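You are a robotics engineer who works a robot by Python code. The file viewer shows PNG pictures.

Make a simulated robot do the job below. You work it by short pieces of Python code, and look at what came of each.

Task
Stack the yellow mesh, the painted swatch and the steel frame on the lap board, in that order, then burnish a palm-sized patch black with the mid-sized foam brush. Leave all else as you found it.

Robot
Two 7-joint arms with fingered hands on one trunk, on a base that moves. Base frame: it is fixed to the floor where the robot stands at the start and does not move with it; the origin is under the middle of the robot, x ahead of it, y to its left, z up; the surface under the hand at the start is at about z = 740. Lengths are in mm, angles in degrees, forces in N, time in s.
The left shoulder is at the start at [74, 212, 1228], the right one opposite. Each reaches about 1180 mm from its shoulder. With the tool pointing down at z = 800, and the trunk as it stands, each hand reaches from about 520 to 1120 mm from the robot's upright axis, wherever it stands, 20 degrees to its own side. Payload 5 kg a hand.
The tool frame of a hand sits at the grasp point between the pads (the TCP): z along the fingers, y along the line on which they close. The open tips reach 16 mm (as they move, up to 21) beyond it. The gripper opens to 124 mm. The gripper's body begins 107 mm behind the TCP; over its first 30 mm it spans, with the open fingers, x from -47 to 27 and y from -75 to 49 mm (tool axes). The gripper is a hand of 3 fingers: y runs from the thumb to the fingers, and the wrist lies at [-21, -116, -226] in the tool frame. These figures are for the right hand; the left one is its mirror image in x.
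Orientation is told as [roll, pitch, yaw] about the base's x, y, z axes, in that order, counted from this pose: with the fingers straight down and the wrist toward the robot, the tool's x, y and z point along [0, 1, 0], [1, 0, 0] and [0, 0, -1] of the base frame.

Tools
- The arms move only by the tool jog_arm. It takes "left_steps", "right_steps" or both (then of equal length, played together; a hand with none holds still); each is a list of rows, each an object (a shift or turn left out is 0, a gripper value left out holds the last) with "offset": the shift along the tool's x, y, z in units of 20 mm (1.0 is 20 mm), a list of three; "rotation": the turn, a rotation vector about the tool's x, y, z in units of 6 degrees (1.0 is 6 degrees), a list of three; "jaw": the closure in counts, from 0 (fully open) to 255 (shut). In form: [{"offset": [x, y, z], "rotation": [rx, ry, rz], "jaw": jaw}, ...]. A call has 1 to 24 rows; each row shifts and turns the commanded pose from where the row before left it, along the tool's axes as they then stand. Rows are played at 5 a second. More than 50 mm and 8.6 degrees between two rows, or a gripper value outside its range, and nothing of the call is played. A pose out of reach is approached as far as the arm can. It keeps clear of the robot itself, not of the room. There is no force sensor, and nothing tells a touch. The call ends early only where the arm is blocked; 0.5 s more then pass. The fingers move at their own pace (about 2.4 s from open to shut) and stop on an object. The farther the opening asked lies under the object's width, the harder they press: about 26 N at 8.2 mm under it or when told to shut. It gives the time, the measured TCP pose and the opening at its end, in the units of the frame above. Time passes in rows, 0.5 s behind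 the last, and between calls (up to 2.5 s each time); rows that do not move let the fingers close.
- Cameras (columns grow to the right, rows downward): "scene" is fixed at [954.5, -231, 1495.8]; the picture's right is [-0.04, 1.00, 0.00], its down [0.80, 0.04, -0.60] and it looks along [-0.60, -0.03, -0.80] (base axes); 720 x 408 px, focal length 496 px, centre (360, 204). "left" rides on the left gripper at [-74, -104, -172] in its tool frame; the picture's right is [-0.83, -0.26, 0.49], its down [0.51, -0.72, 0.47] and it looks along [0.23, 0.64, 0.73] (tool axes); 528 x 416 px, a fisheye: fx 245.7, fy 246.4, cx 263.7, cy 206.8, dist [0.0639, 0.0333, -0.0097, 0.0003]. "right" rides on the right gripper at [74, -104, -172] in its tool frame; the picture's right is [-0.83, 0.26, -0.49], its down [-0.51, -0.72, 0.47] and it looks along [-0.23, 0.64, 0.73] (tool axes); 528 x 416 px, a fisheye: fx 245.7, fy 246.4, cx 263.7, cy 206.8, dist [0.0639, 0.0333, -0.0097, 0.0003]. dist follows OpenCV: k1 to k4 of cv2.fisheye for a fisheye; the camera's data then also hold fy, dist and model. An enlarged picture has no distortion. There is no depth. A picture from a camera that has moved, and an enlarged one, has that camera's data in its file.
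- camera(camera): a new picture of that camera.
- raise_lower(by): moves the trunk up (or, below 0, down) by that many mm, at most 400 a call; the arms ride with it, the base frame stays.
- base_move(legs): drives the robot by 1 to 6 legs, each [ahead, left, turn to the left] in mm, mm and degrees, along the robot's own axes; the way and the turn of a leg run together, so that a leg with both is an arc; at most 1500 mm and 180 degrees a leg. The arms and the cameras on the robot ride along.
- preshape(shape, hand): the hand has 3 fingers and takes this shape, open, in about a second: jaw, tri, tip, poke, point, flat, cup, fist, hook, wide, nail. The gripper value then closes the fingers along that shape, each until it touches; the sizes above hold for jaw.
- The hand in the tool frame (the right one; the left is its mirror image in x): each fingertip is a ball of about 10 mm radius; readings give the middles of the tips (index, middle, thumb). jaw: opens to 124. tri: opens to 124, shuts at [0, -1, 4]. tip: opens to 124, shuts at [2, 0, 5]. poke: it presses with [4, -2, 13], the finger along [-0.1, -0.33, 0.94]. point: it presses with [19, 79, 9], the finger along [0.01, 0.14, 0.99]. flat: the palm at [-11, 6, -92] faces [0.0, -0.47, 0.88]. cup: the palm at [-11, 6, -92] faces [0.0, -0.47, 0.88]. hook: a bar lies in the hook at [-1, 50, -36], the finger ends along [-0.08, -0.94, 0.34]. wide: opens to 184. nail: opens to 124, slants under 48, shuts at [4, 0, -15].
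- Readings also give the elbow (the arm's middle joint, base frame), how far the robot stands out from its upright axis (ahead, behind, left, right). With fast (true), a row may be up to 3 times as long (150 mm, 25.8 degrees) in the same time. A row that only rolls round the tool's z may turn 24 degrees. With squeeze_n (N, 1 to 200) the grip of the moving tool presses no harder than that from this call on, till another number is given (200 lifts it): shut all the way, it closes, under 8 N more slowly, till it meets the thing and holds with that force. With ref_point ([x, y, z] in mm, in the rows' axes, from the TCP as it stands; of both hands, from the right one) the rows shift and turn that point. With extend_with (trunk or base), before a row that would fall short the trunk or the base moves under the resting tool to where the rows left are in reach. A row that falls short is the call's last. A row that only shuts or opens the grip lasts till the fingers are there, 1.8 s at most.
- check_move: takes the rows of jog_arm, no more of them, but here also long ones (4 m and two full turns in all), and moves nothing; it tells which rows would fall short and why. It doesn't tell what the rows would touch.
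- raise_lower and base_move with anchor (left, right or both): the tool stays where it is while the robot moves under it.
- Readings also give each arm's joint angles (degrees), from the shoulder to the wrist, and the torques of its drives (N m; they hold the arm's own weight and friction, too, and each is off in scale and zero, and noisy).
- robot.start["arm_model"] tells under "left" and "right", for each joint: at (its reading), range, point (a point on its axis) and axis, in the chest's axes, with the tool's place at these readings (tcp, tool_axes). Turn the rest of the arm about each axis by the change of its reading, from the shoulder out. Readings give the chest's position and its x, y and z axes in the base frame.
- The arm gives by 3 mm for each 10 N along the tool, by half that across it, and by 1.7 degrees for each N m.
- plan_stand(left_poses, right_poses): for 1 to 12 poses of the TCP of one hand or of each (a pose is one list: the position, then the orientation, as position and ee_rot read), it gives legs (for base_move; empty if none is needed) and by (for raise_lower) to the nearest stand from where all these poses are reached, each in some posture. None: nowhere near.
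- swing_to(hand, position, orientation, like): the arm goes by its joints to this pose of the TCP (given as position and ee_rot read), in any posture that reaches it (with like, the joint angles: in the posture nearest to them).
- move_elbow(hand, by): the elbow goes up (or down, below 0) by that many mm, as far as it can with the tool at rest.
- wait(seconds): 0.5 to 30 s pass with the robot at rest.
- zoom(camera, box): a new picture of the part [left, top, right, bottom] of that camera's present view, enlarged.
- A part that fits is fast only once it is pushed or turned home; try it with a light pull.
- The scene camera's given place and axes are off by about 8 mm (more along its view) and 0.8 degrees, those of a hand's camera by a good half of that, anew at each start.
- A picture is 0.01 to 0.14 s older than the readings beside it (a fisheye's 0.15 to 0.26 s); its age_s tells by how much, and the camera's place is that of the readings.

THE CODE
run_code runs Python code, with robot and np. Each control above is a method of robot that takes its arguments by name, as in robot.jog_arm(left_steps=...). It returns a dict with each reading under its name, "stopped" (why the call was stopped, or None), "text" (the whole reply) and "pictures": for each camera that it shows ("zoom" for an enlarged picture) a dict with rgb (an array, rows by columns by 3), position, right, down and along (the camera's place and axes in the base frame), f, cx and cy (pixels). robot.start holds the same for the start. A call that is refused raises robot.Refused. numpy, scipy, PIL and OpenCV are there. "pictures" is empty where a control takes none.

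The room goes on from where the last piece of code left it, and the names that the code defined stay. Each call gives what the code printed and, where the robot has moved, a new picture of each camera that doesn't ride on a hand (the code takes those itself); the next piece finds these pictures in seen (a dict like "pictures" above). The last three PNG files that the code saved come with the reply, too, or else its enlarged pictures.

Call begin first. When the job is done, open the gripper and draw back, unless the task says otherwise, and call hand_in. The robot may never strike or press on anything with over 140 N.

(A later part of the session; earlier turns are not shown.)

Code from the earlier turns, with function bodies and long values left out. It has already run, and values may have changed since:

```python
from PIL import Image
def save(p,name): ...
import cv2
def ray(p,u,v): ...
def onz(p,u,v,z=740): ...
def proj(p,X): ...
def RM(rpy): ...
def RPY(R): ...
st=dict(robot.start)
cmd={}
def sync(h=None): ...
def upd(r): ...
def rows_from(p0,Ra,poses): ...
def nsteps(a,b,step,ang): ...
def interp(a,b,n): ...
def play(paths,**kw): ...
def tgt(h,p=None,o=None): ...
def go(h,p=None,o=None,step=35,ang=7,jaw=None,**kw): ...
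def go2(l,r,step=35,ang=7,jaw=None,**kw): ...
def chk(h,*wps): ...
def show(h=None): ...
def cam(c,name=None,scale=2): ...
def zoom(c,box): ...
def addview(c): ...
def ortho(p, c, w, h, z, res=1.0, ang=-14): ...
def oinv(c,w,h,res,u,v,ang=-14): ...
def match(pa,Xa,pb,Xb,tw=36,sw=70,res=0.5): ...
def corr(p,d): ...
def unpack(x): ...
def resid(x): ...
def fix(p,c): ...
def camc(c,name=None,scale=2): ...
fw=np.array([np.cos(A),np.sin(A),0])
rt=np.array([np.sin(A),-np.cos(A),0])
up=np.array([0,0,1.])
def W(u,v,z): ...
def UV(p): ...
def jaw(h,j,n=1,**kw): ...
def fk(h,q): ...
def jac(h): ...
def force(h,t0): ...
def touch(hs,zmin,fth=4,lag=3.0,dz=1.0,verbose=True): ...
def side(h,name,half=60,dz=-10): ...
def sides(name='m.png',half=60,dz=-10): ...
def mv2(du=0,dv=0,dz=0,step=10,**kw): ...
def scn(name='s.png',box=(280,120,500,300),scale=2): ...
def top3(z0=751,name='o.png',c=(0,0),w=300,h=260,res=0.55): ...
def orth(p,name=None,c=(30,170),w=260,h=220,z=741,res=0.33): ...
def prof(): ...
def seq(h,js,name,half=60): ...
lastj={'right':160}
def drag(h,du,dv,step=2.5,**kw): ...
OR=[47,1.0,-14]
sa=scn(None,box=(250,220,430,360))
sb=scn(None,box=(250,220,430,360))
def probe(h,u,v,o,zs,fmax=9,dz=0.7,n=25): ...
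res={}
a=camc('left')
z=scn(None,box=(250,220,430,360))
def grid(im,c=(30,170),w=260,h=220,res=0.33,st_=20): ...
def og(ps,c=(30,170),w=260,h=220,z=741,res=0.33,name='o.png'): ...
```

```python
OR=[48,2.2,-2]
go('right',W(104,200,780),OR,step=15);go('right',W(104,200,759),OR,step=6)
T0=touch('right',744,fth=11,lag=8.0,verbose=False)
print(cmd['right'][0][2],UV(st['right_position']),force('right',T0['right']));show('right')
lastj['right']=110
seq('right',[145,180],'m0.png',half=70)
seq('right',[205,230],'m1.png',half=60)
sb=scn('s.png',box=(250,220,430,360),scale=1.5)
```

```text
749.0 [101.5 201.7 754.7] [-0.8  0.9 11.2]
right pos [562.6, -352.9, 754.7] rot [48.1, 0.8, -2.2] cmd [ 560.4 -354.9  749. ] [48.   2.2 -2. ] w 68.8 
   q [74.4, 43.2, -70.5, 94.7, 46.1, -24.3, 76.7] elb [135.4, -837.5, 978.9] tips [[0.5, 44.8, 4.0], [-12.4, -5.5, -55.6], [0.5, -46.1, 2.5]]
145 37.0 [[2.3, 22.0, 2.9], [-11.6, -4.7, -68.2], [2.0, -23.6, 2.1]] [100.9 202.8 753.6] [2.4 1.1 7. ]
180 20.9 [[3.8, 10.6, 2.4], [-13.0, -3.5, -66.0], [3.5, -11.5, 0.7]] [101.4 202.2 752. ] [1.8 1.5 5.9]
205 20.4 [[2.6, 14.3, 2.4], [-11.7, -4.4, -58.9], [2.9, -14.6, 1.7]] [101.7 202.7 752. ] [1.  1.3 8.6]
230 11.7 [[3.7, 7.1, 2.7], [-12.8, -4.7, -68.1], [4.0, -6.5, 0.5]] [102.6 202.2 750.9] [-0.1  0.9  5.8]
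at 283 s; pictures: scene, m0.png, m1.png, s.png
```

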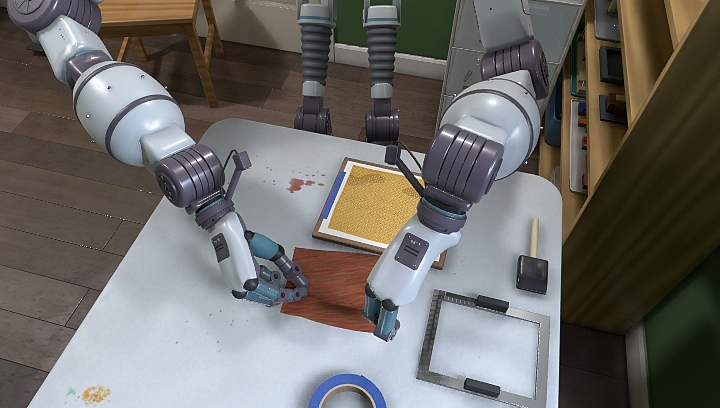

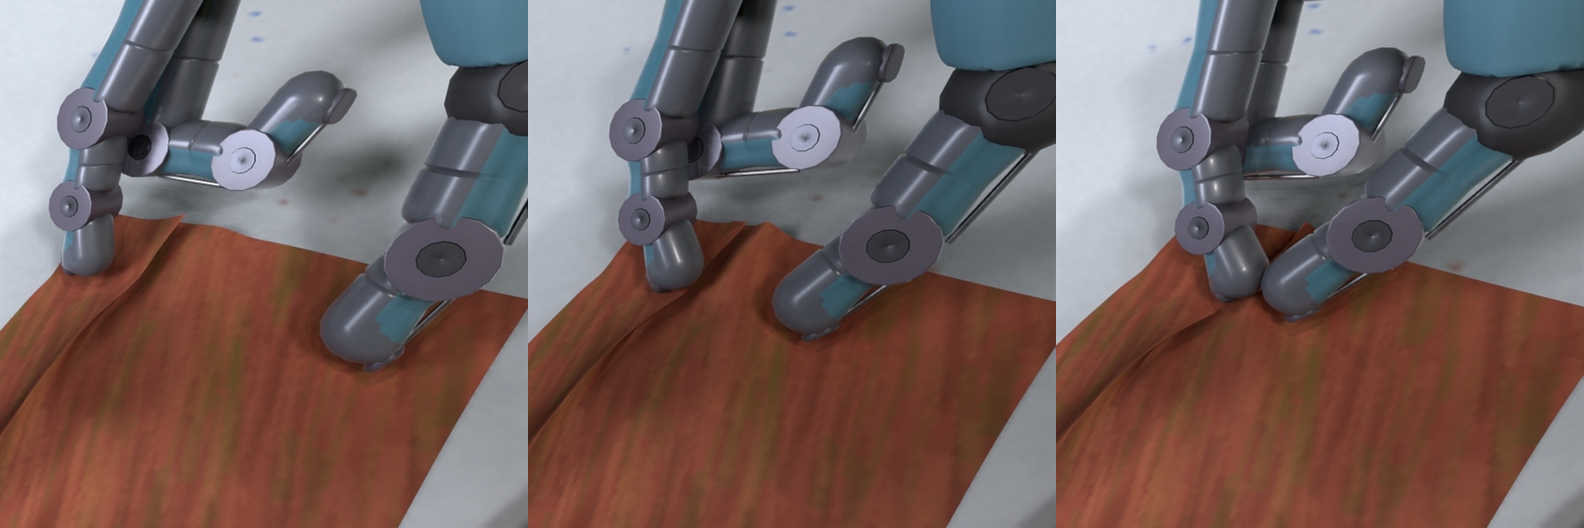

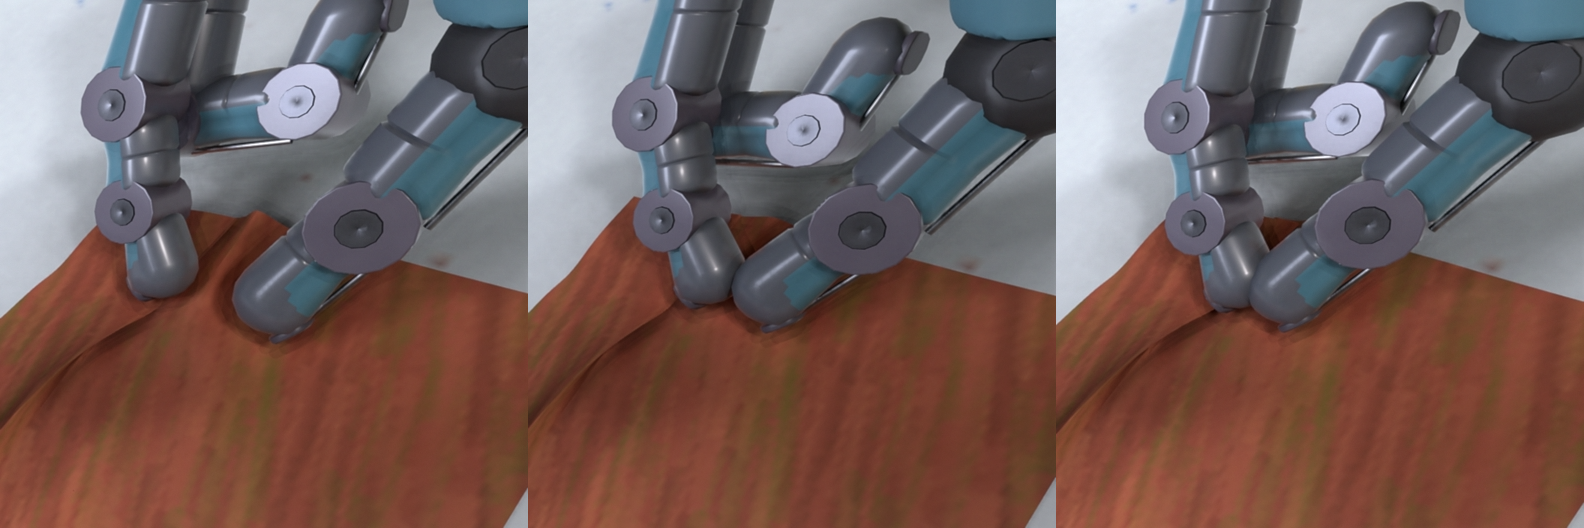

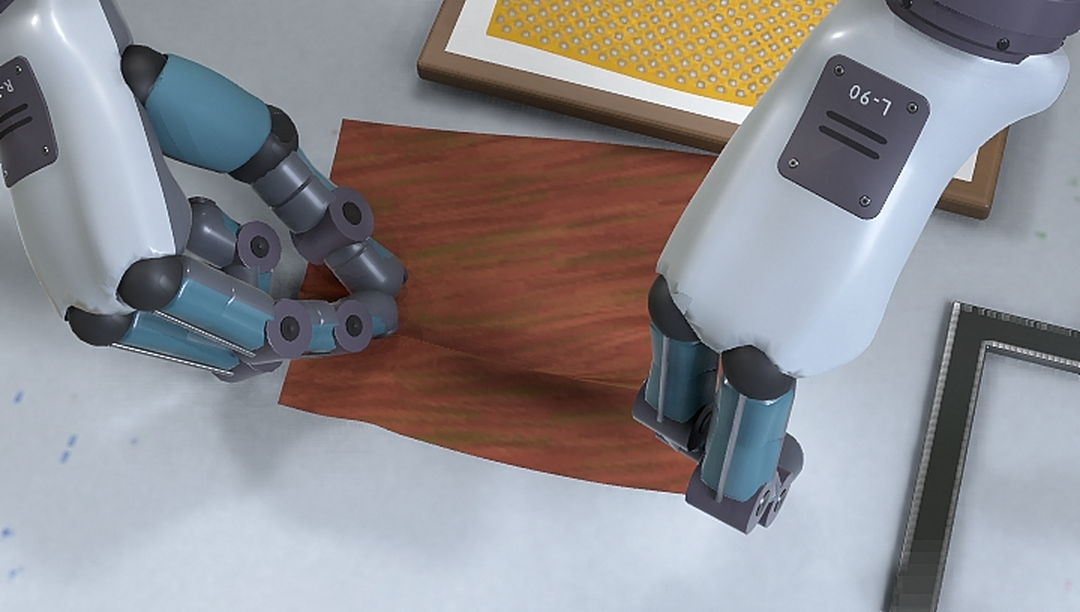

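```python
go('right',cmd['right'][0]+25*up,step=5);print(st['right_width'],st['right_fingertips'])
b=side('right','z.png',75)
go('right',W(160,180,850),[0,0,-14],jaw=0)
go('left',W(-130,170,850),[0,0,-29])
r=upd(robot.preshape(shape='point',hand='right'));print(st['right_fingertips'],st['right_width'])
a=camc('left');z=scn(None,box=(250,220,430,360))
og([a,z],c=(40,185))
```

```text
9.7 [[2.2, 15.7, 6.0], [-13.6, -4.6, -56.1], [-0.4, -16.4, 4.1]]
[[19.1, 77.3, 1.2], [-14.1, -8.9, -66.9], [24.0, 38.7, -33.3]] 0.2
at 289 s; pictures: scene, z.png, o.png
```

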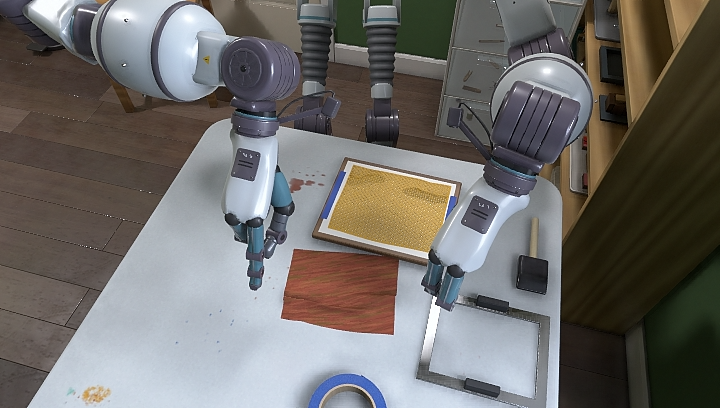

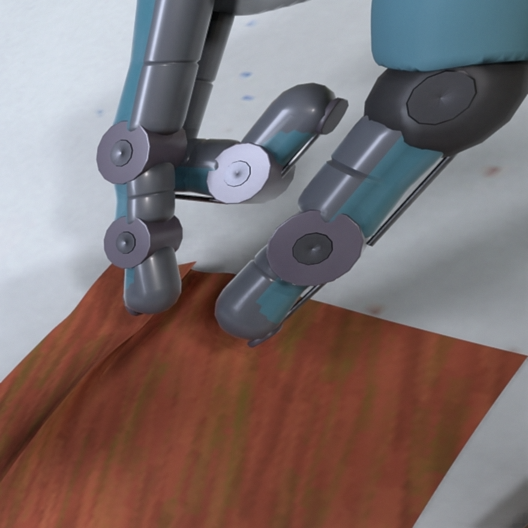

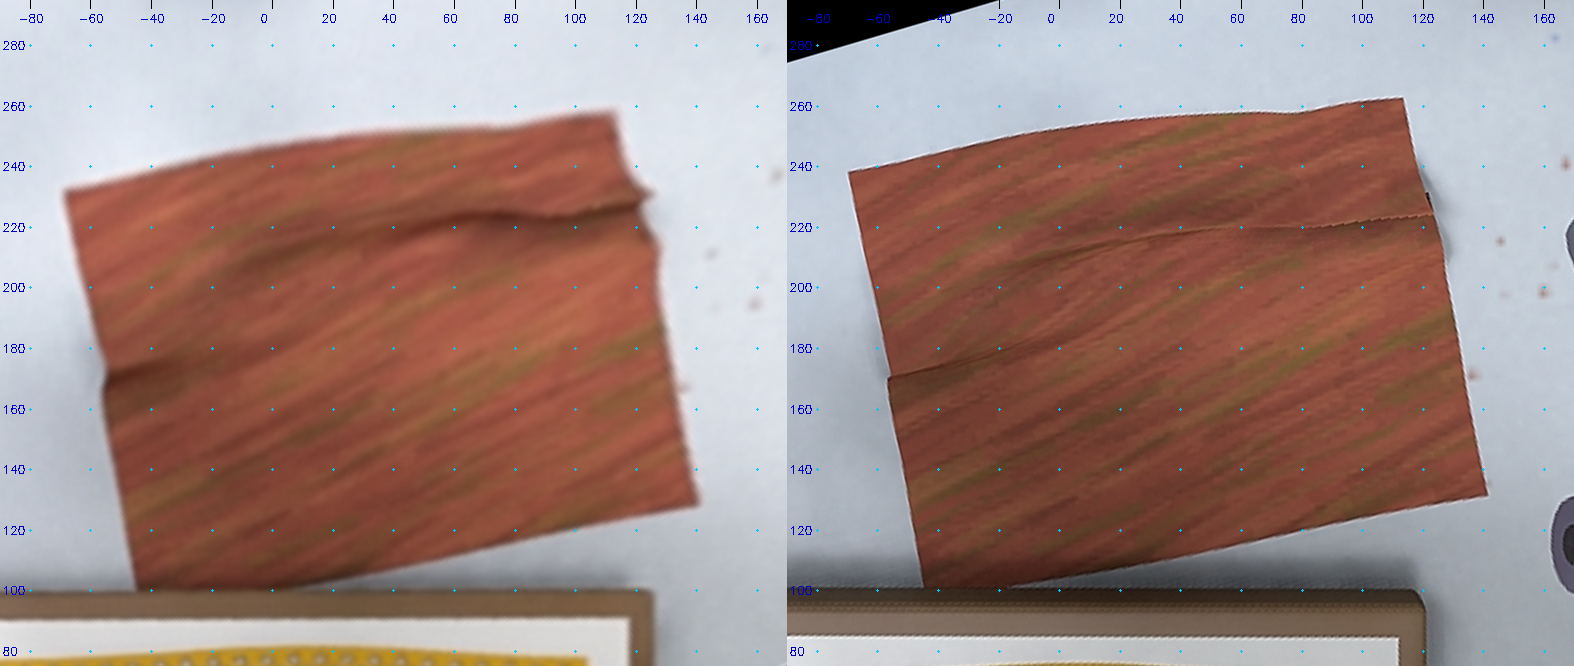

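```python
def tipoff(h): return np.array([19. if h=='right' else -19.,77.5,2.])
def tippose(h,u,v,z,o):
    R=RM(o);return (W(u,v,z)-R@tipoff(h),R)
def tipnow(h): return UV(np.array(st[h+'_position'])+RM(st[h+'_ee_rot'])@np.array(st[h+'_fingertips'][0]))
OP=[0,-15,-14]
go('right',*tippose('right',95,170,790,OP));go('right',*tippose('right',95,170,756,OP),step=8)
T0=touch('right',720,fth=2.5,lag=3.0,dz=0.8)
print(tipnow('right'))
zs=[scn(None,box=(250,220,430,360))]
drag('right',16,12);print(tipnow('right'),force('right',T0['right']),st['right_fingertips'])
zs.append(scn(None,box=(250,220,430,360)))
go('right',cmd['right'][0]-3*up);print(force('right',T0['right']))
drag('right',16,12);print(tipnow('right'),force('right',T0['right']),st['right_fingertips'])
zs.append(scn(None,box=(250,220,430,360)))
og(zs,c=(50,195),res=0.48)
```

```text
right cmd 737.1 z 735.2 lag -1.1 f [0.3 0.  0.4] w 0.2 |
 right cmd 736.3 z 735.3 lag -0.2 f [ 0.5 -0.   0.8] w 0.2 |
 right cmd 735.5 z 731.9 lag -2.8 f [ 0.  -0.3  0.9] w 0.2 |
 right cmd 734.7 z 733.2 lag -0.7 f [-0.1  0.4  1.7] w 0.2 |
 right cmd 733.9 z 732.7 lag -0.4 f [ 1.3  1.1 -0.5] w 118.7 |
 right cmd 733.1 z 731.4 lag -0.9 f [-0.3  0.6  2.9] w 118.7 |
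 right cmd 732.3 z 730.5 lag -1.0 f [1.8 1.2 1.7] w 118.7 |
 right cmd 731.5 z 730.0 lag -0.7 f [-1.   0.1  5.2] w 118.7 |
 right cmd 730.7 z 729.3 lag -0.6 f [1.  0.8 3.6] w 118.7 |
 right cmd 729.9 z 728.8 lag -0.3 f [0.  0.4 5.5] w 118.7 |
 right cmd 729.1 z 729.3 lag 1.0 f [-0.7 -0.4  6.7] w 118.7 |
 right cmd 728.3 z 729.2 lag 1.7 f [-0.2 -0.6  8.4] w 118.7 |
[ 91.8 171.5 749.3]
[108.8 186.4 749.2] [1.2 2.3 3.4] [[19.0, 79.2, 0.0], [-14.5, -8.1, -69.8], [21.6, 36.1, -31.0]]
[-0.4  0.3  6.8]
[124.2 194.4 749. ] [1.4 3.6 5.1] [[19.1, 76.6, 0.5], [-14.5, -8.1, -69.8], [23.0, 36.8, -32.0]]
at 303 s; pictures: scene, o.png
```

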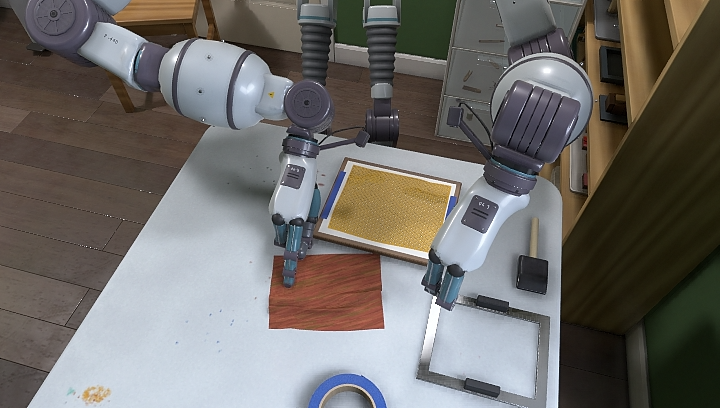

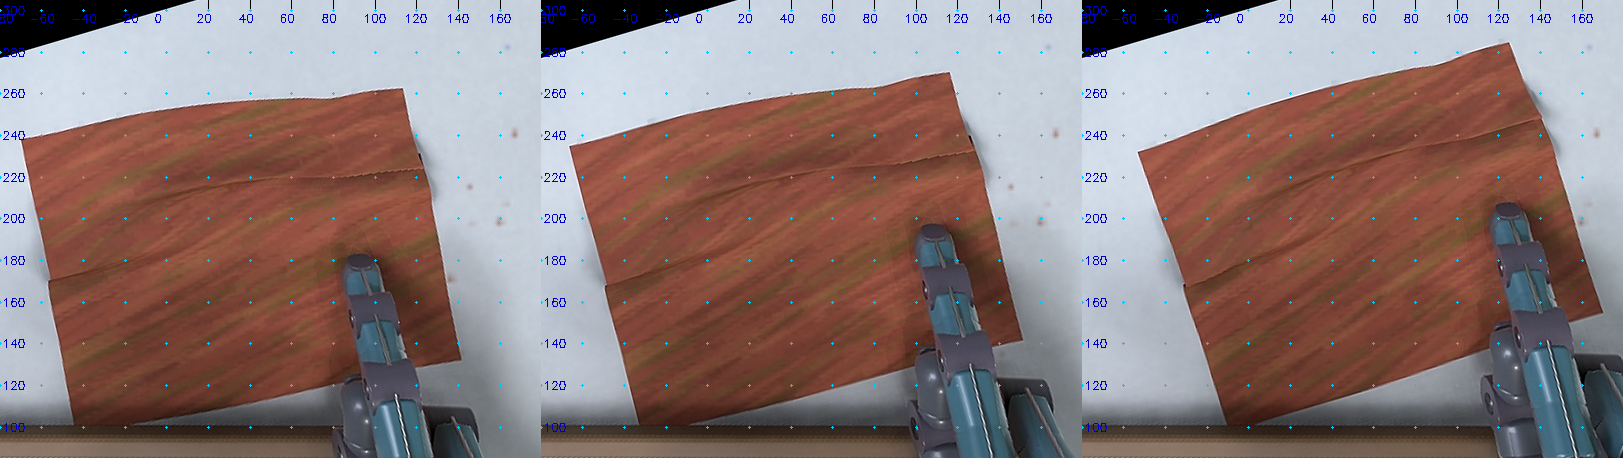

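```python
upd(robot.preshape(shape='point',hand='left'));print(st['left_fingertips'])
OPL=[0,-12,-34]
go('left',*tippose('left',9,143,800,OPL));go('left',*tippose('left',9,143,755,OPL),step=8)
def press(h,f=5.5,dz=0.9,nmax=16,t0=None):
    if t0 is None: t0=np.array(st[h+'_joint torques'])
    fs=[]
    for i in range(nmax):
        go(h,cmd[h][0]-dz*up);fs.append(force(h,t0)[2])
        if len(fs)>1 and fs[-1]>f and fs[-2]>f-2.5: break
    print(h,'press',np.array(fs),'tip',tipnow(h),'lag',round(st[h+'_position'][2]-cmd[h][0][2],1))
    return t0
T0['left']=press('left')
def tipcmd(h): return UV(cmd[h][0]+cmd[h][1]@tipoff(h))
def slide2(c,d,rot,step=6):
    # rigid move of both fingertips: turn by rot about c, shift by d
    c=np.array(c,float);d=np.array(d,float)
    P={h:tipcmd(h) for h in ('left','right')}
    n=int(np.ceil((np.linalg.norm(d)+abs(np.radians(rot))*70)/step));paths={h:[] for h in P}
    for i in range(1,n+1):
        a=np.radians(rot*i/n);Q=np.array([[np.cos(a),-np.sin(a)],[np.sin(a),np.cos(a)]])
        for h in P:
            q=c+d*i/n+Q@(P[h][:2]-c)
            paths[h].append((W(q[0],q[1],P[h][2])-cmd[h][1]@tipoff(h),cmd[h][1]))
    play(paths)
    print({h:(tipnow(h),force(h,T0[h])) for h in P})
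slide2((58,193),(60,10),-10)
z=scn(None,box=(200,200,430,360));og([z],c=(130,190),w=340,h=240,res=0.33)
show()
```

```text
[[-19.7, 81.4, -2.0], [13.4, -9.7, -64.1], [-24.4, 41.6, -33.3]]
left press [ 0.4  0.6  0.7  0.1 -0.2 -0.6  0.1  0.9  0.1 -0.4  0.8 -0.1  2.5  3.1  5.2  5.2] tip [  9.4 142.6 748.9] lag 5.4
{'left': (array([ 60.5, 162.5, 748.9]), array([-3.5,  5.8,  6. ])), 'right': (array([182.6, 193.1, 748.3]), array([5.7, 6.7, 3.1]))}
left pos [482.7, -245.2, 731.9] rot [-0.2, -12.7, -34.0] cmd [ 481.6 -245.7  726.4] [  0. -12. -34.] w 119.0 
   q [39.8, 20.7, -21.1, 109.6, 31.1, -62.4, -6.6] elb [-18.5, 46.8, 793.6] tips [[-19.4, 77.5, 0.1], [14.4, -8.8, -69.8], [-23.4, 37.5, -33.1]]
right pos [458.5, -430.4, 726.9] rot [-0.2, -16.1, -13.9] cmd [ 455.  -432.8  725.3] [  0. -15. -14.] w 0.0 
   q [81.8, 41.7, -90.4, 116.3, 1.4, -86.1, 98.5] elb [169.2, -824.8, 1005.3] tips [[19.2, 76.8, -0.2], [-14.5, -8.1, -69.8], [23.0, 36.8, -32.0]]
at 320 s; pictures: scene, o.png
```

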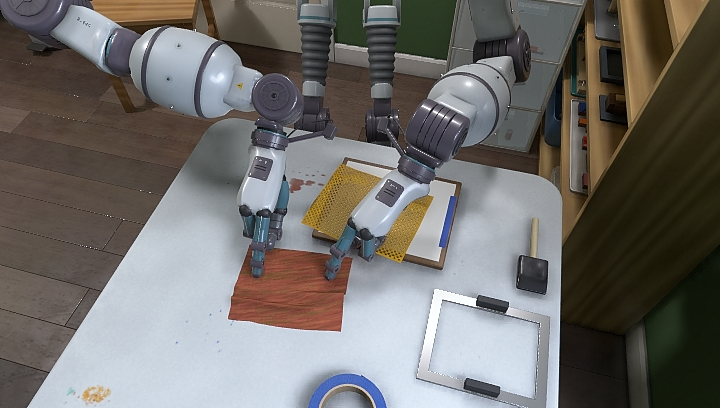

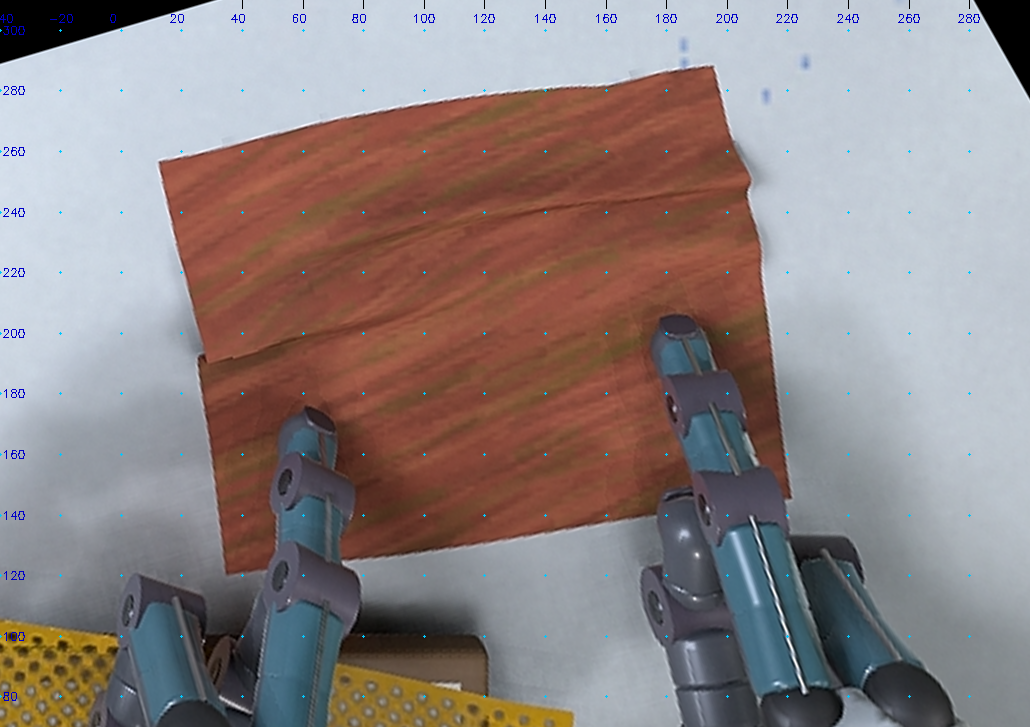

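```python
b=camc('right','r.png')
mv2(dz=12,step=4);mv2(dz=70,step=15)
go2((W(-150,60,860),[0,0,-29]),(W(260,60,860),[0,0,0]),step=25)
z=scn('s.png',box=(230,130,490,350),scale=1.6)
a=camc('left');b=camc('right')
og([z,a,b],c=(40,20),w=360,h=300,res=0.68,z=751);show()
```

```text
left pos [487.8, -75.0, 862.0] rot [0.2, 0.0, -29.2] cmd [486.  -74.6 860. ] [  0.   0. -29.] w 0.1 
   q [50.0, 32.4, -10.9, 112.8, 44.6, -86.8, -3.7] elb [39.7, 140.8, 862.5] tips [[-17.9, 78.4, -0.5], [14.4, -8.8, -69.8], [-23.4, 37.5, -33.1]]
right pos [389.3, -471.6, 858.3] rot [-0.3, -0.4, -0.2] cmd [ 386.8 -472.4  860. ] [ 0.  0. -0.] w 119.2 
   q [91.8, 55.8, -82.3, 132.1, 33.0, -81.1, 78.9] elb [131.4, -910.6, 1100.6] tips [[19.2, 76.8, -0.2], [-14.5, -8.1, -69.8], [23.0, 36.8, -32.0]]
at 324 s; pictures: scene, r.png, s.png, o.png
```

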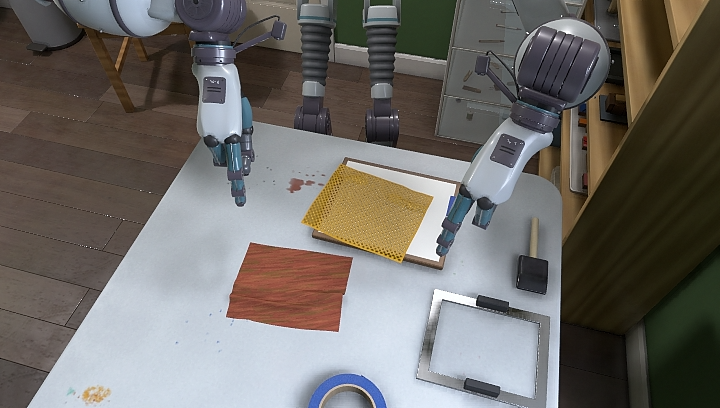

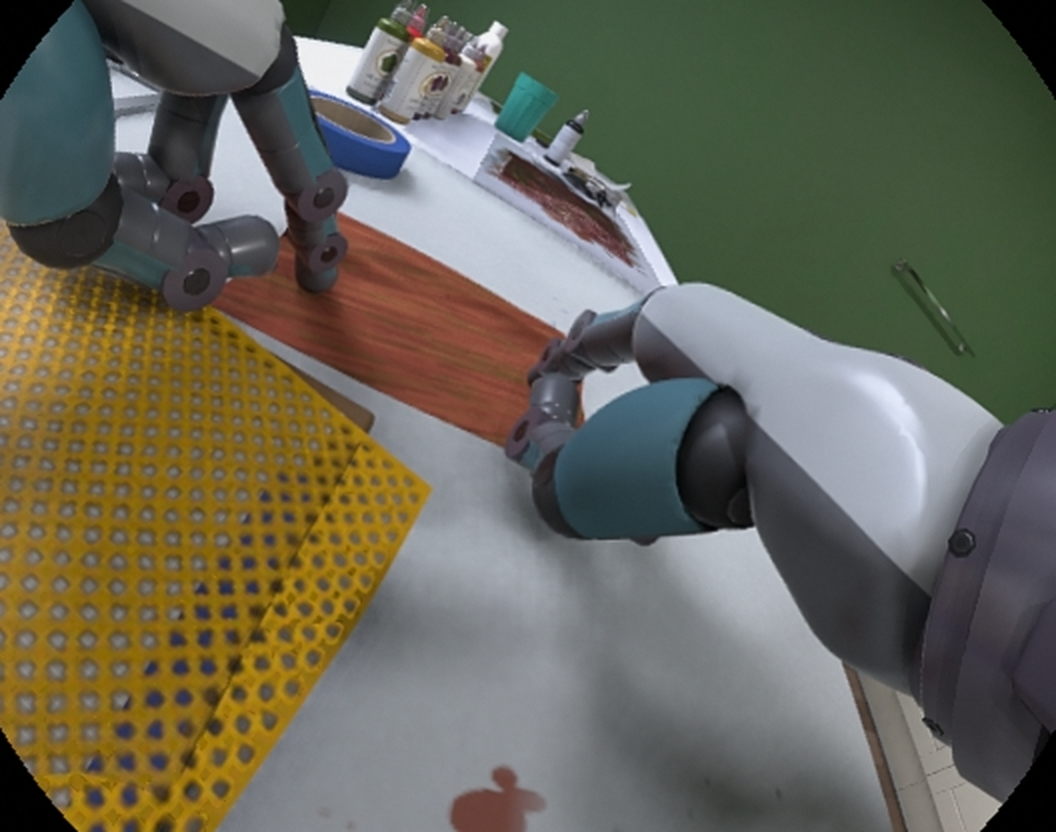

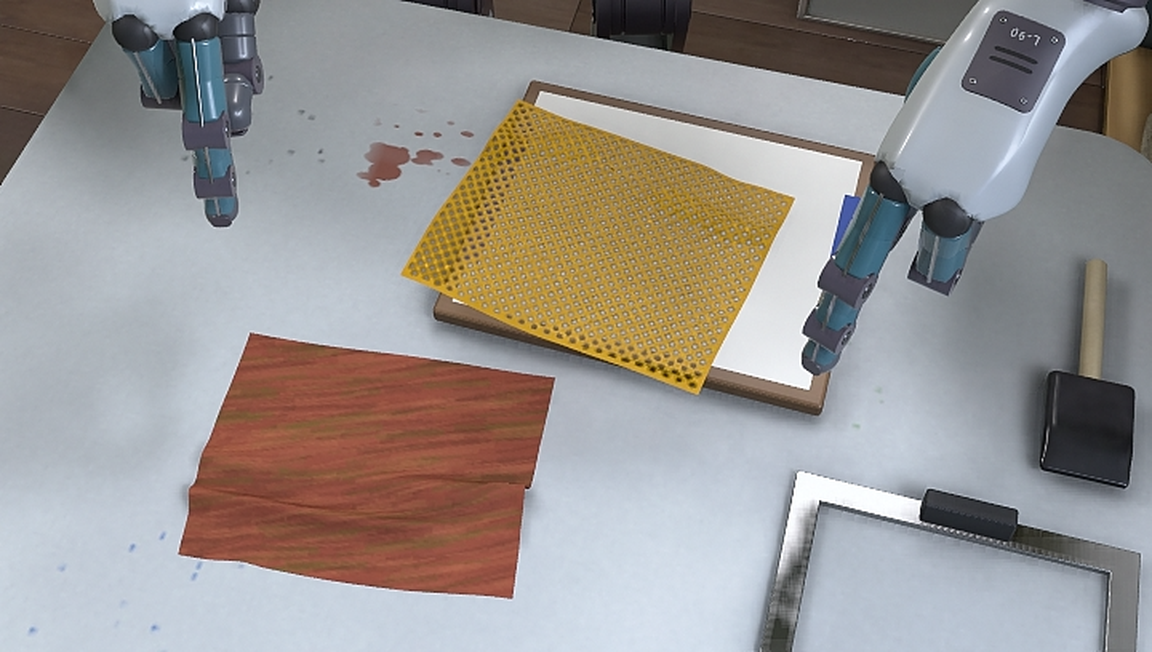

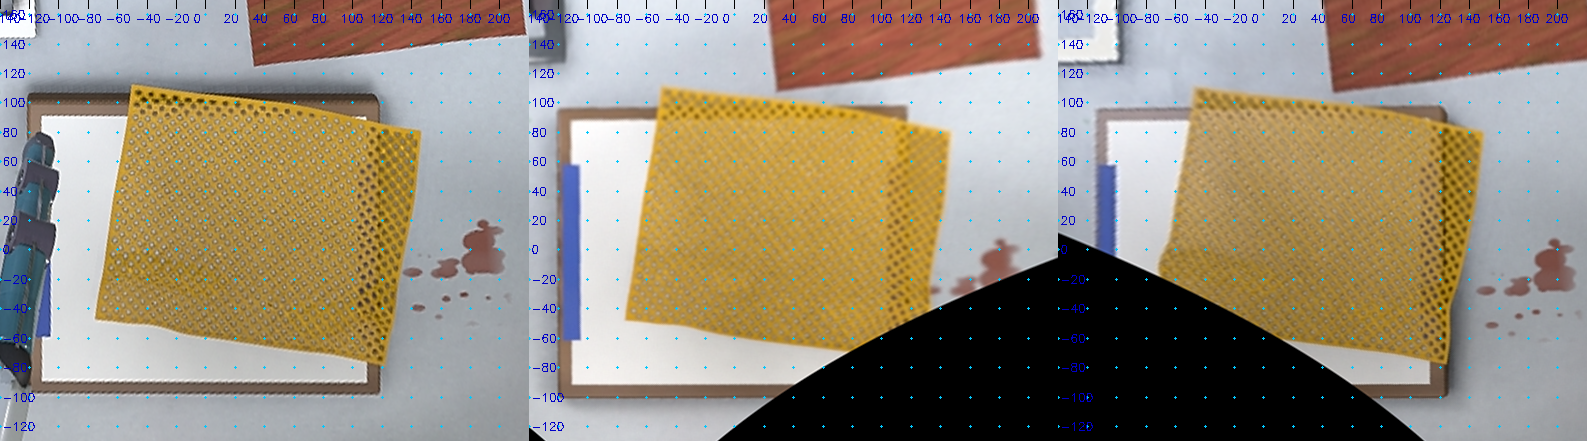

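```python
OPL=[0,-8,-30];OPR=[0,-8,-2]
upd(robot.move_elbow(hand='right',by=-120))
def place2(l,r,z):
    go2(tippose('left',*l,z+40,OPL),tippose('right',*r,z+40,OPR),step=25)
    go2(tippose('left',*l,z,OPL),tippose('right',*r,z,OPR),step=8)
place2((-27,35),(95,16),767)
T0['left']=press('left',4);T0['right']=press('right',4)
slide2((36,17),(-36,-16),9,step=5)
z=scn(None,box=(280,120,500,300));og([z],c=(0,0),w=300,h=260,res=0.33,z=751);show()
```

```text
left press [1.1 1.2 1.4 1.1 1.5 0.4 1.1 2.4 2.5 5. ] tip [-27.6  36.7 765.7] lag 5.0
right press [0.6 1.2 2.9 3.3 4.2] tip [ 92.5  17.4 764.2] lag -1.1
{'left': (array([-66.2,   9.5, 763.9]), array([ 6.4, -5.6,  2.7])), 'right': (array([ 55. ,  12.3, 765.3]), array([-1.7, -4.2,  5. ]))}
left pos [360.6, -88.8, 752.3] rot [-0.2, -8.7, -30.3] cmd [358.7 -89.7 749.2] [  0.  -8. -30.] w 0.0 
   q [21.8, 33.5, -4.2, 125.2, 41.2, -65.8, -7.5] elb [-151.4, 152.4, 827.9] tips [[-19.1, 77.0, 0.1], [14.4, -8.8, -69.8], [-23.4, 37.5, -33.1]]
right pos [312.8, -278.0, 753.5] rot [-0.4, -8.8, -2.2] cmd [ 308.7 -280.8  753.7] [ 0. -8. -2.] w 0.0 
   q [61.2, 27.3, -74.8, 127.1, -5.9, -99.7, 77.2] elb [109.2, -721.7, 866.0] tips [[19.0, 77.6, -0.1], [-14.5, -8.1, -69.8], [23.0, 36.8, -32.0]]
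at 340 s; pictures: scene, o.png
```

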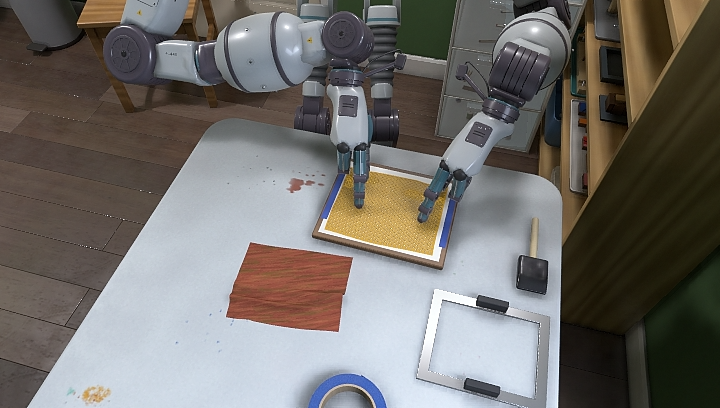

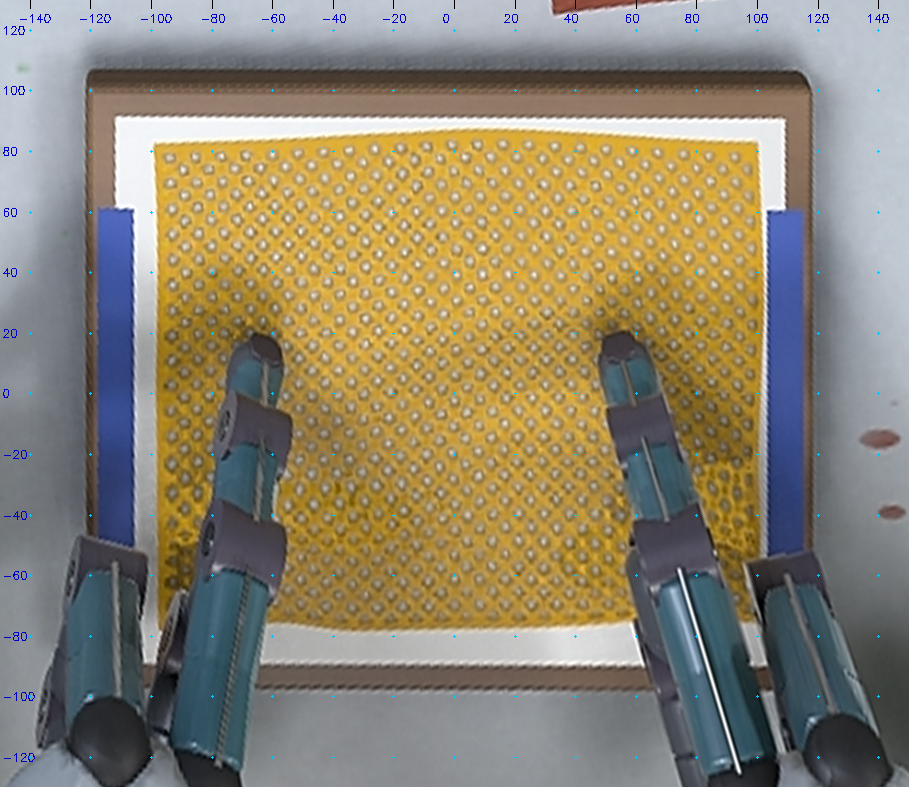

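```python
mv2(dz=10,step=3);mv2(dz=45,step=15)
go2(tippose('left',48,225,820,OPL),tippose('right',175,218,820,OPR),step=30)
place2((48,225),(175,218),754)
T0['left']=press('left',5);T0['right']=press('right',5)
slide2((116,203),(134,-23),-8.7,step=7)
z=scn(None,box=(120,170,350,340));og([z],c=(250,180),w=300,h=260,res=0.33,z=741);show()
```

```text
left press [-0.8 -0.5  0.3 -0.4 -0.  -0.6 -0.8 -0.6 -0.9 -0.5  0.5  1.4  2.3  2.3  4.2  6.8] tip [ 49.9 226.5 749.2] lag 6.2
right press [-1.5 -1.1 -0.9 -0.5 -2.4 -1.5 -2.   0.8  0.8  2.3  4.6  3.6  6.7] tip [174.  220.1 749.7] lag 3.2
{'left': (array([185.4, 213.5, 748.3]), array([0.5, 5.2, 6.2])), 'right': (array([307.4, 187. , 748.1]), array([15.2, 12.3,  1.7]))}
left pos [496.8, -382.6, 736.7] rot [-0.3, -9.0, -30.1] cmd [ 495.  -382.5  730.8] [  0.  -8. -30.] w 119.0 
   q [49.0, 12.7, -35.5, 104.2, 16.0, -67.7, 10.5] elb [50.8, -25.3, 799.3] tips [[-18.6, 77.5, 0.6], [14.4, -8.8, -69.8], [-23.4, 37.5, -33.1]]
right pos [422.6, -566.0, 736.0] rot [-0.3, -9.3, -1.9] cmd [ 419.1 -568.2  733.5] [ 0. -8. -2.] w 119.5 
   q [57.7, 59.6, -59.5, 122.4, 10.7, -64.0, 71.2] elb [8.9, -933.1, 1006.3] tips [[19.4, 76.3, 0.1], [-14.5, -8.1, -69.8], [23.0, 36.8, -32.0]]
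at 369 s; pictures: scene, o.png
```

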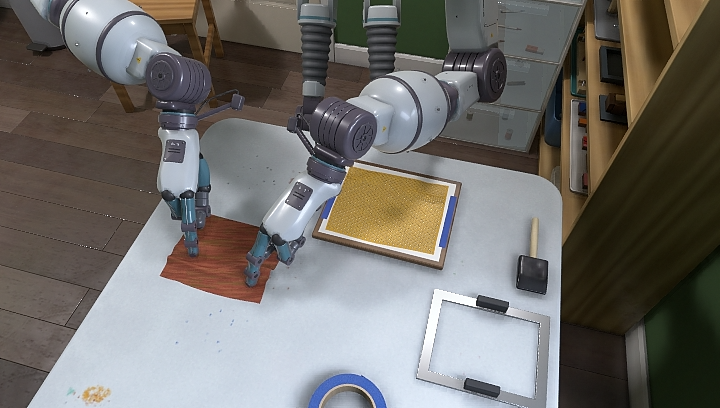

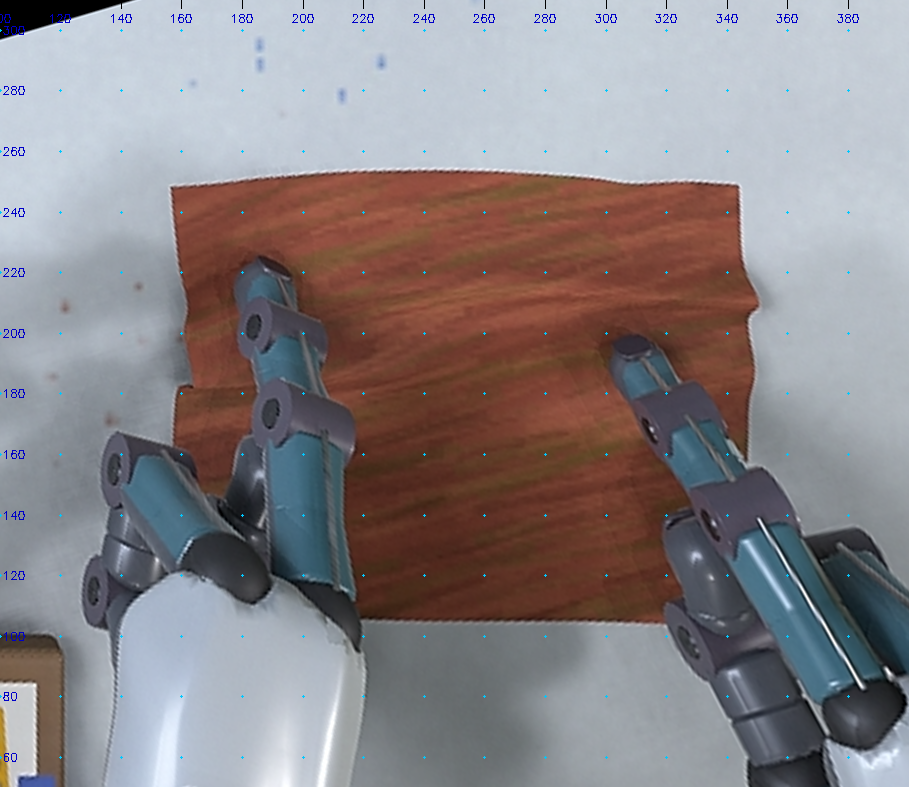

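```python
mv2(dz=10,step=3);mv2(dz=40,step=15)
OA=[0,-8,-80];OB=[0,-8,40]
print(chk('left',tippose('left',178,232,800,OA)),chk('right',tippose('right',184,124,800,OB)))
go('left',*tippose('left',178,232,800,OA));show('left')
go('right',*tippose('right',184,124,800,OB));show('right')
z=scn(None,box=(120,170,350,340));b=camc('right');og([z,b],c=(250,180),w=260,h=220,res=0.33,z=741)
```

```text
every row is in reach
left fingertips at the last pose, as now bent (base frame): [[574.0, -435.0, 804.0], [590.0, -336.0, 861.0], [563.0, -392.0, 831.0]] every row is in reach
right fingertips at the last pose, as now bent (base frame): [[469.0, -413.0, 801.0], [418.0, -498.0, 859.0], [433.0, -438.0, 827.0]]
left pos [579.6, -356.6, 793.0] rot [0.2, -8.2, -80.1] cmd [ 578.9 -355.3  791.2] [  0.  -8. -80.] w 0.0 
   q [71.4, 16.2, -37.4, 77.9, 70.1, -74.5, -48.4] elb [196.5, 3.1, 911.6] tips [[-18.6, 77.5, 0.6], [14.4, -8.8, -69.8], [-23.4, 37.5, -33.1]]
right pos [423.1, -475.2, 791.1] rot [-0.6, -8.2, 40.2] cmd [ 420.5 -478.2  791.2] [-0. -8. 40.] w 0.0 
   q [73.0, 60.6, -67.7, 120.3, 44.5, -42.6, 25.5] elb [56.5, -934.6, 1049.6] tips [[19.4, 76.3, 0.1], [-14.5, -8.1, -69.8], [23.0, 36.8, -32.0]]
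at 376 s; pictures: scene, o.png
```

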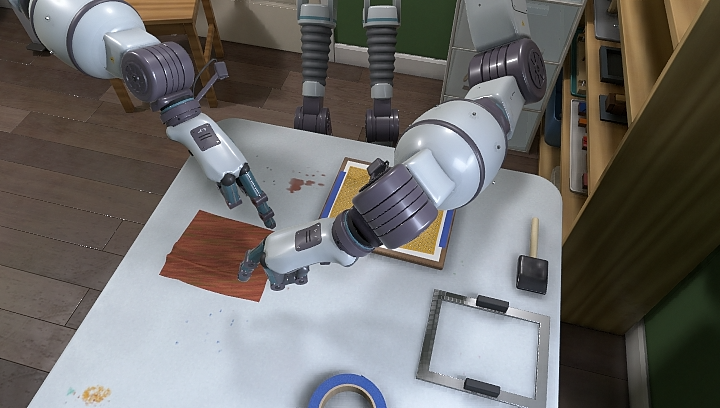

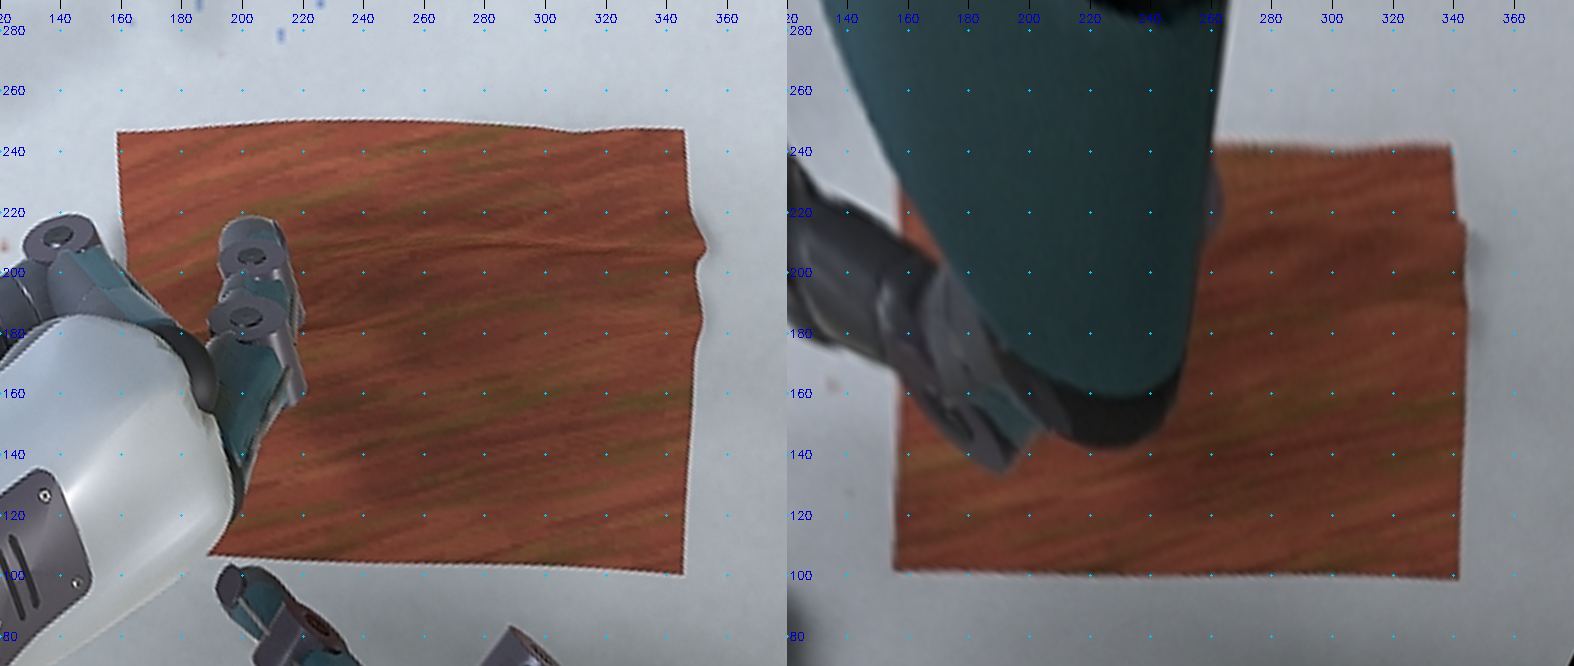

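```python
go2(tippose('left',176,230,749,OA),tippose('right',180,118,753,OB),step=8)
T0['left']=press('left',5.5);T0['right']=press('right',5)
drag('right',0,-19,step=2);print(tipnow('left'),tipnow('right'))
mv2(dz=8,step=2);mv2(dz=40,step=15)
go2(tippose('left',200,270,810,OA),tippose('right',260,60,810,OB),step=25)
z=scn(None,box=(120,170,350,340));b=camc('left');og([z,b],c=(250,170),w=260,h=220,res=0.33,z=741)
```

```text
left press [-0.7  0.5  0.1  0.7  1.5  2.5  3.5  3.6  5.2  6.5] tip [177.3 231.4 750.2] lag 5.7
right press [ 0.1 -0.3  0.2  0.1  0.4  0.4 -0.8  2.4  3.4  4.7  5.9] tip [178.2 119.9 749.7] lag 3.5
[176.5 229.8 748.6] [179.3 103.  748.2]
at 394 s; pictures: scene, o.png
```

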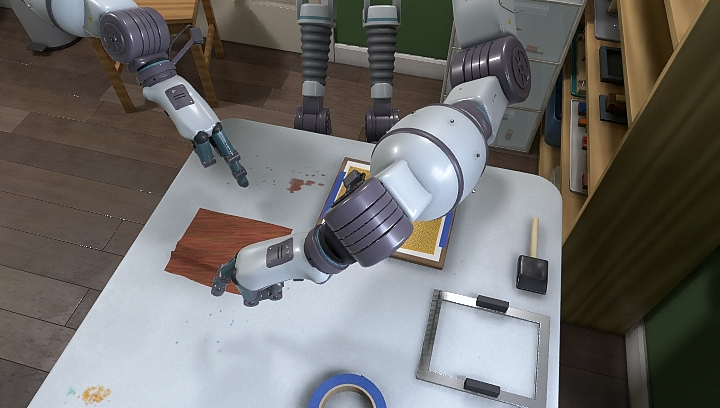

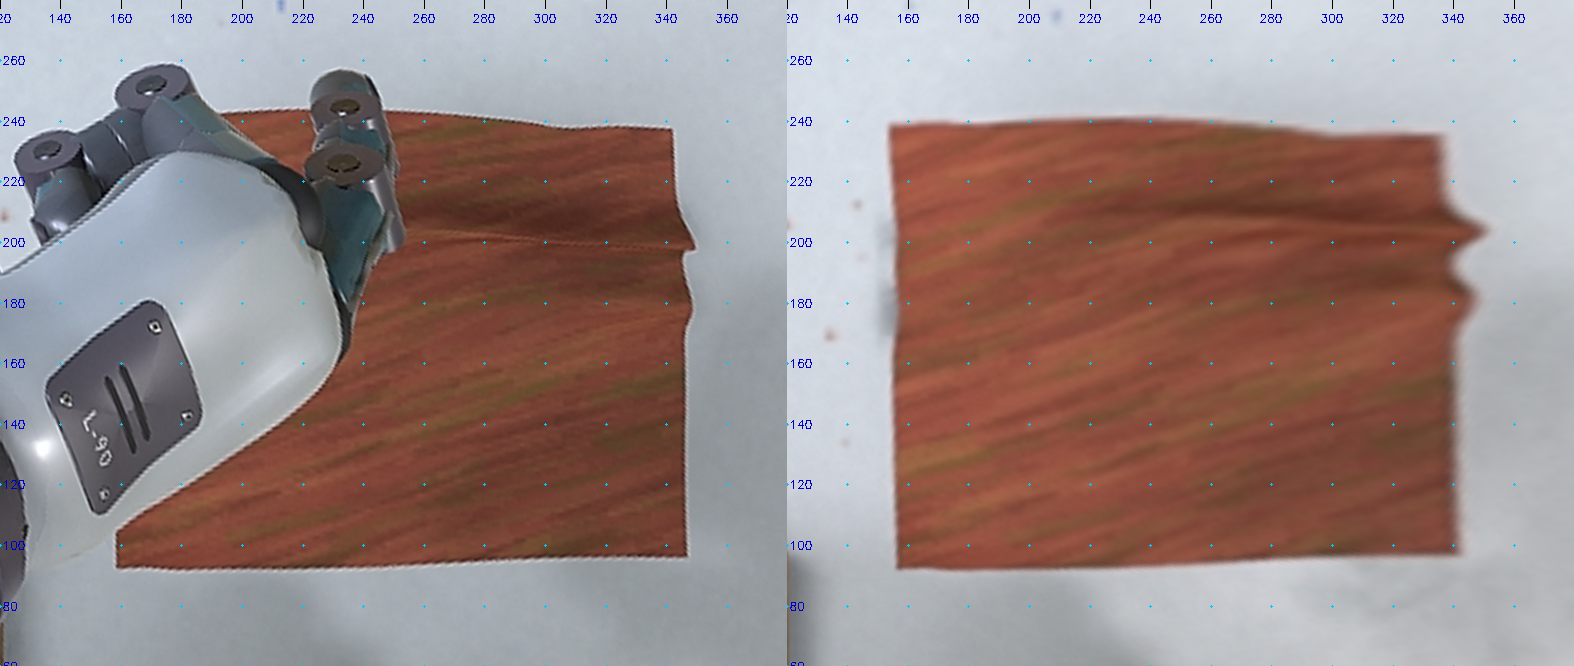

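```python
def stretch(pf,pn,d,zc=(749,753),hold=2):
    go2(tippose('left',*pf,795,OA),tippose('right',*pn,795,OB),step=25)
    go2(tippose('left',*pf,zc[0],OA),tippose('right',*pn,zc[1],OB),step=8)
    T0['left']=press('left',6.5);T0['right']=press('right',6)
    d=np.array(d,float)/2
    go2((cmd['left'][0]-d[0]*rt-d[1]*fw,),(cmd['right'][0]+d[0]*rt+d[1]*fw,),step=1.5)
    upd(robot.wait(seconds=hold));print(tipnow('left'),tipnow('right'))
    p=camc('left')
    mv2(dz=9,step=1.5);mv2(dz=40,step=15)
    return p
p=stretch((318,225),(324,110),(0,-28))
go2(tippose('left',200,270,810,OA),tippose('right',260,60,810,OB),step=25)
b=camc('left');og([p,b],c=(250,170),w=260,h=220,res=0.33,z=741);show()
```

```text
left press [ 0.2 -0.3  1.5  1.2  1.9  3.4  4.   5.2  6.1  6.9] tip [318.6 226.1 748.8] lag 5.9
right press [ 1.   0.5  0.5 -0.5  1.4  0.1  2.1  3.4  4.4  4.7  4.6  7.6] tip [320.3 112.4 749. ] lag 4.2
[320.  238.6 748.3] [321.4 102.  747.5]
left pos [610.7, -386.9, 800.9] rot [0.1, -8.2, -80.2] cmd [ 610.4 -385.8  801.2] [  0.  -8. -80.] w 119.2 
   q [75.2, 11.9, -38.3, 70.4, 69.5, -73.7, -50.1] elb [219.4, -32.5, 930.2] tips [[-19.3, 77.1, -0.1], [14.4, -8.8, -69.8], [-23.4, 37.5, -33.1]]
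right pos [343.8, -534.1, 802.0] rot [-0.7, -7.9, 40.0] cmd [ 340.  -536.5  801.2] [-0. -8. 40.] w 0.2 
   q [67.5, 73.1, -66.9, 129.5, 43.2, -37.3, 27.5] elb [-19.0, -985.7, 1105.8] tips [[19.3, 77.6, 0.6], [-14.5, -8.1, -69.8], [23.0, 36.8, -32.0]]
at 418 s; pictures: scene, o.png
```

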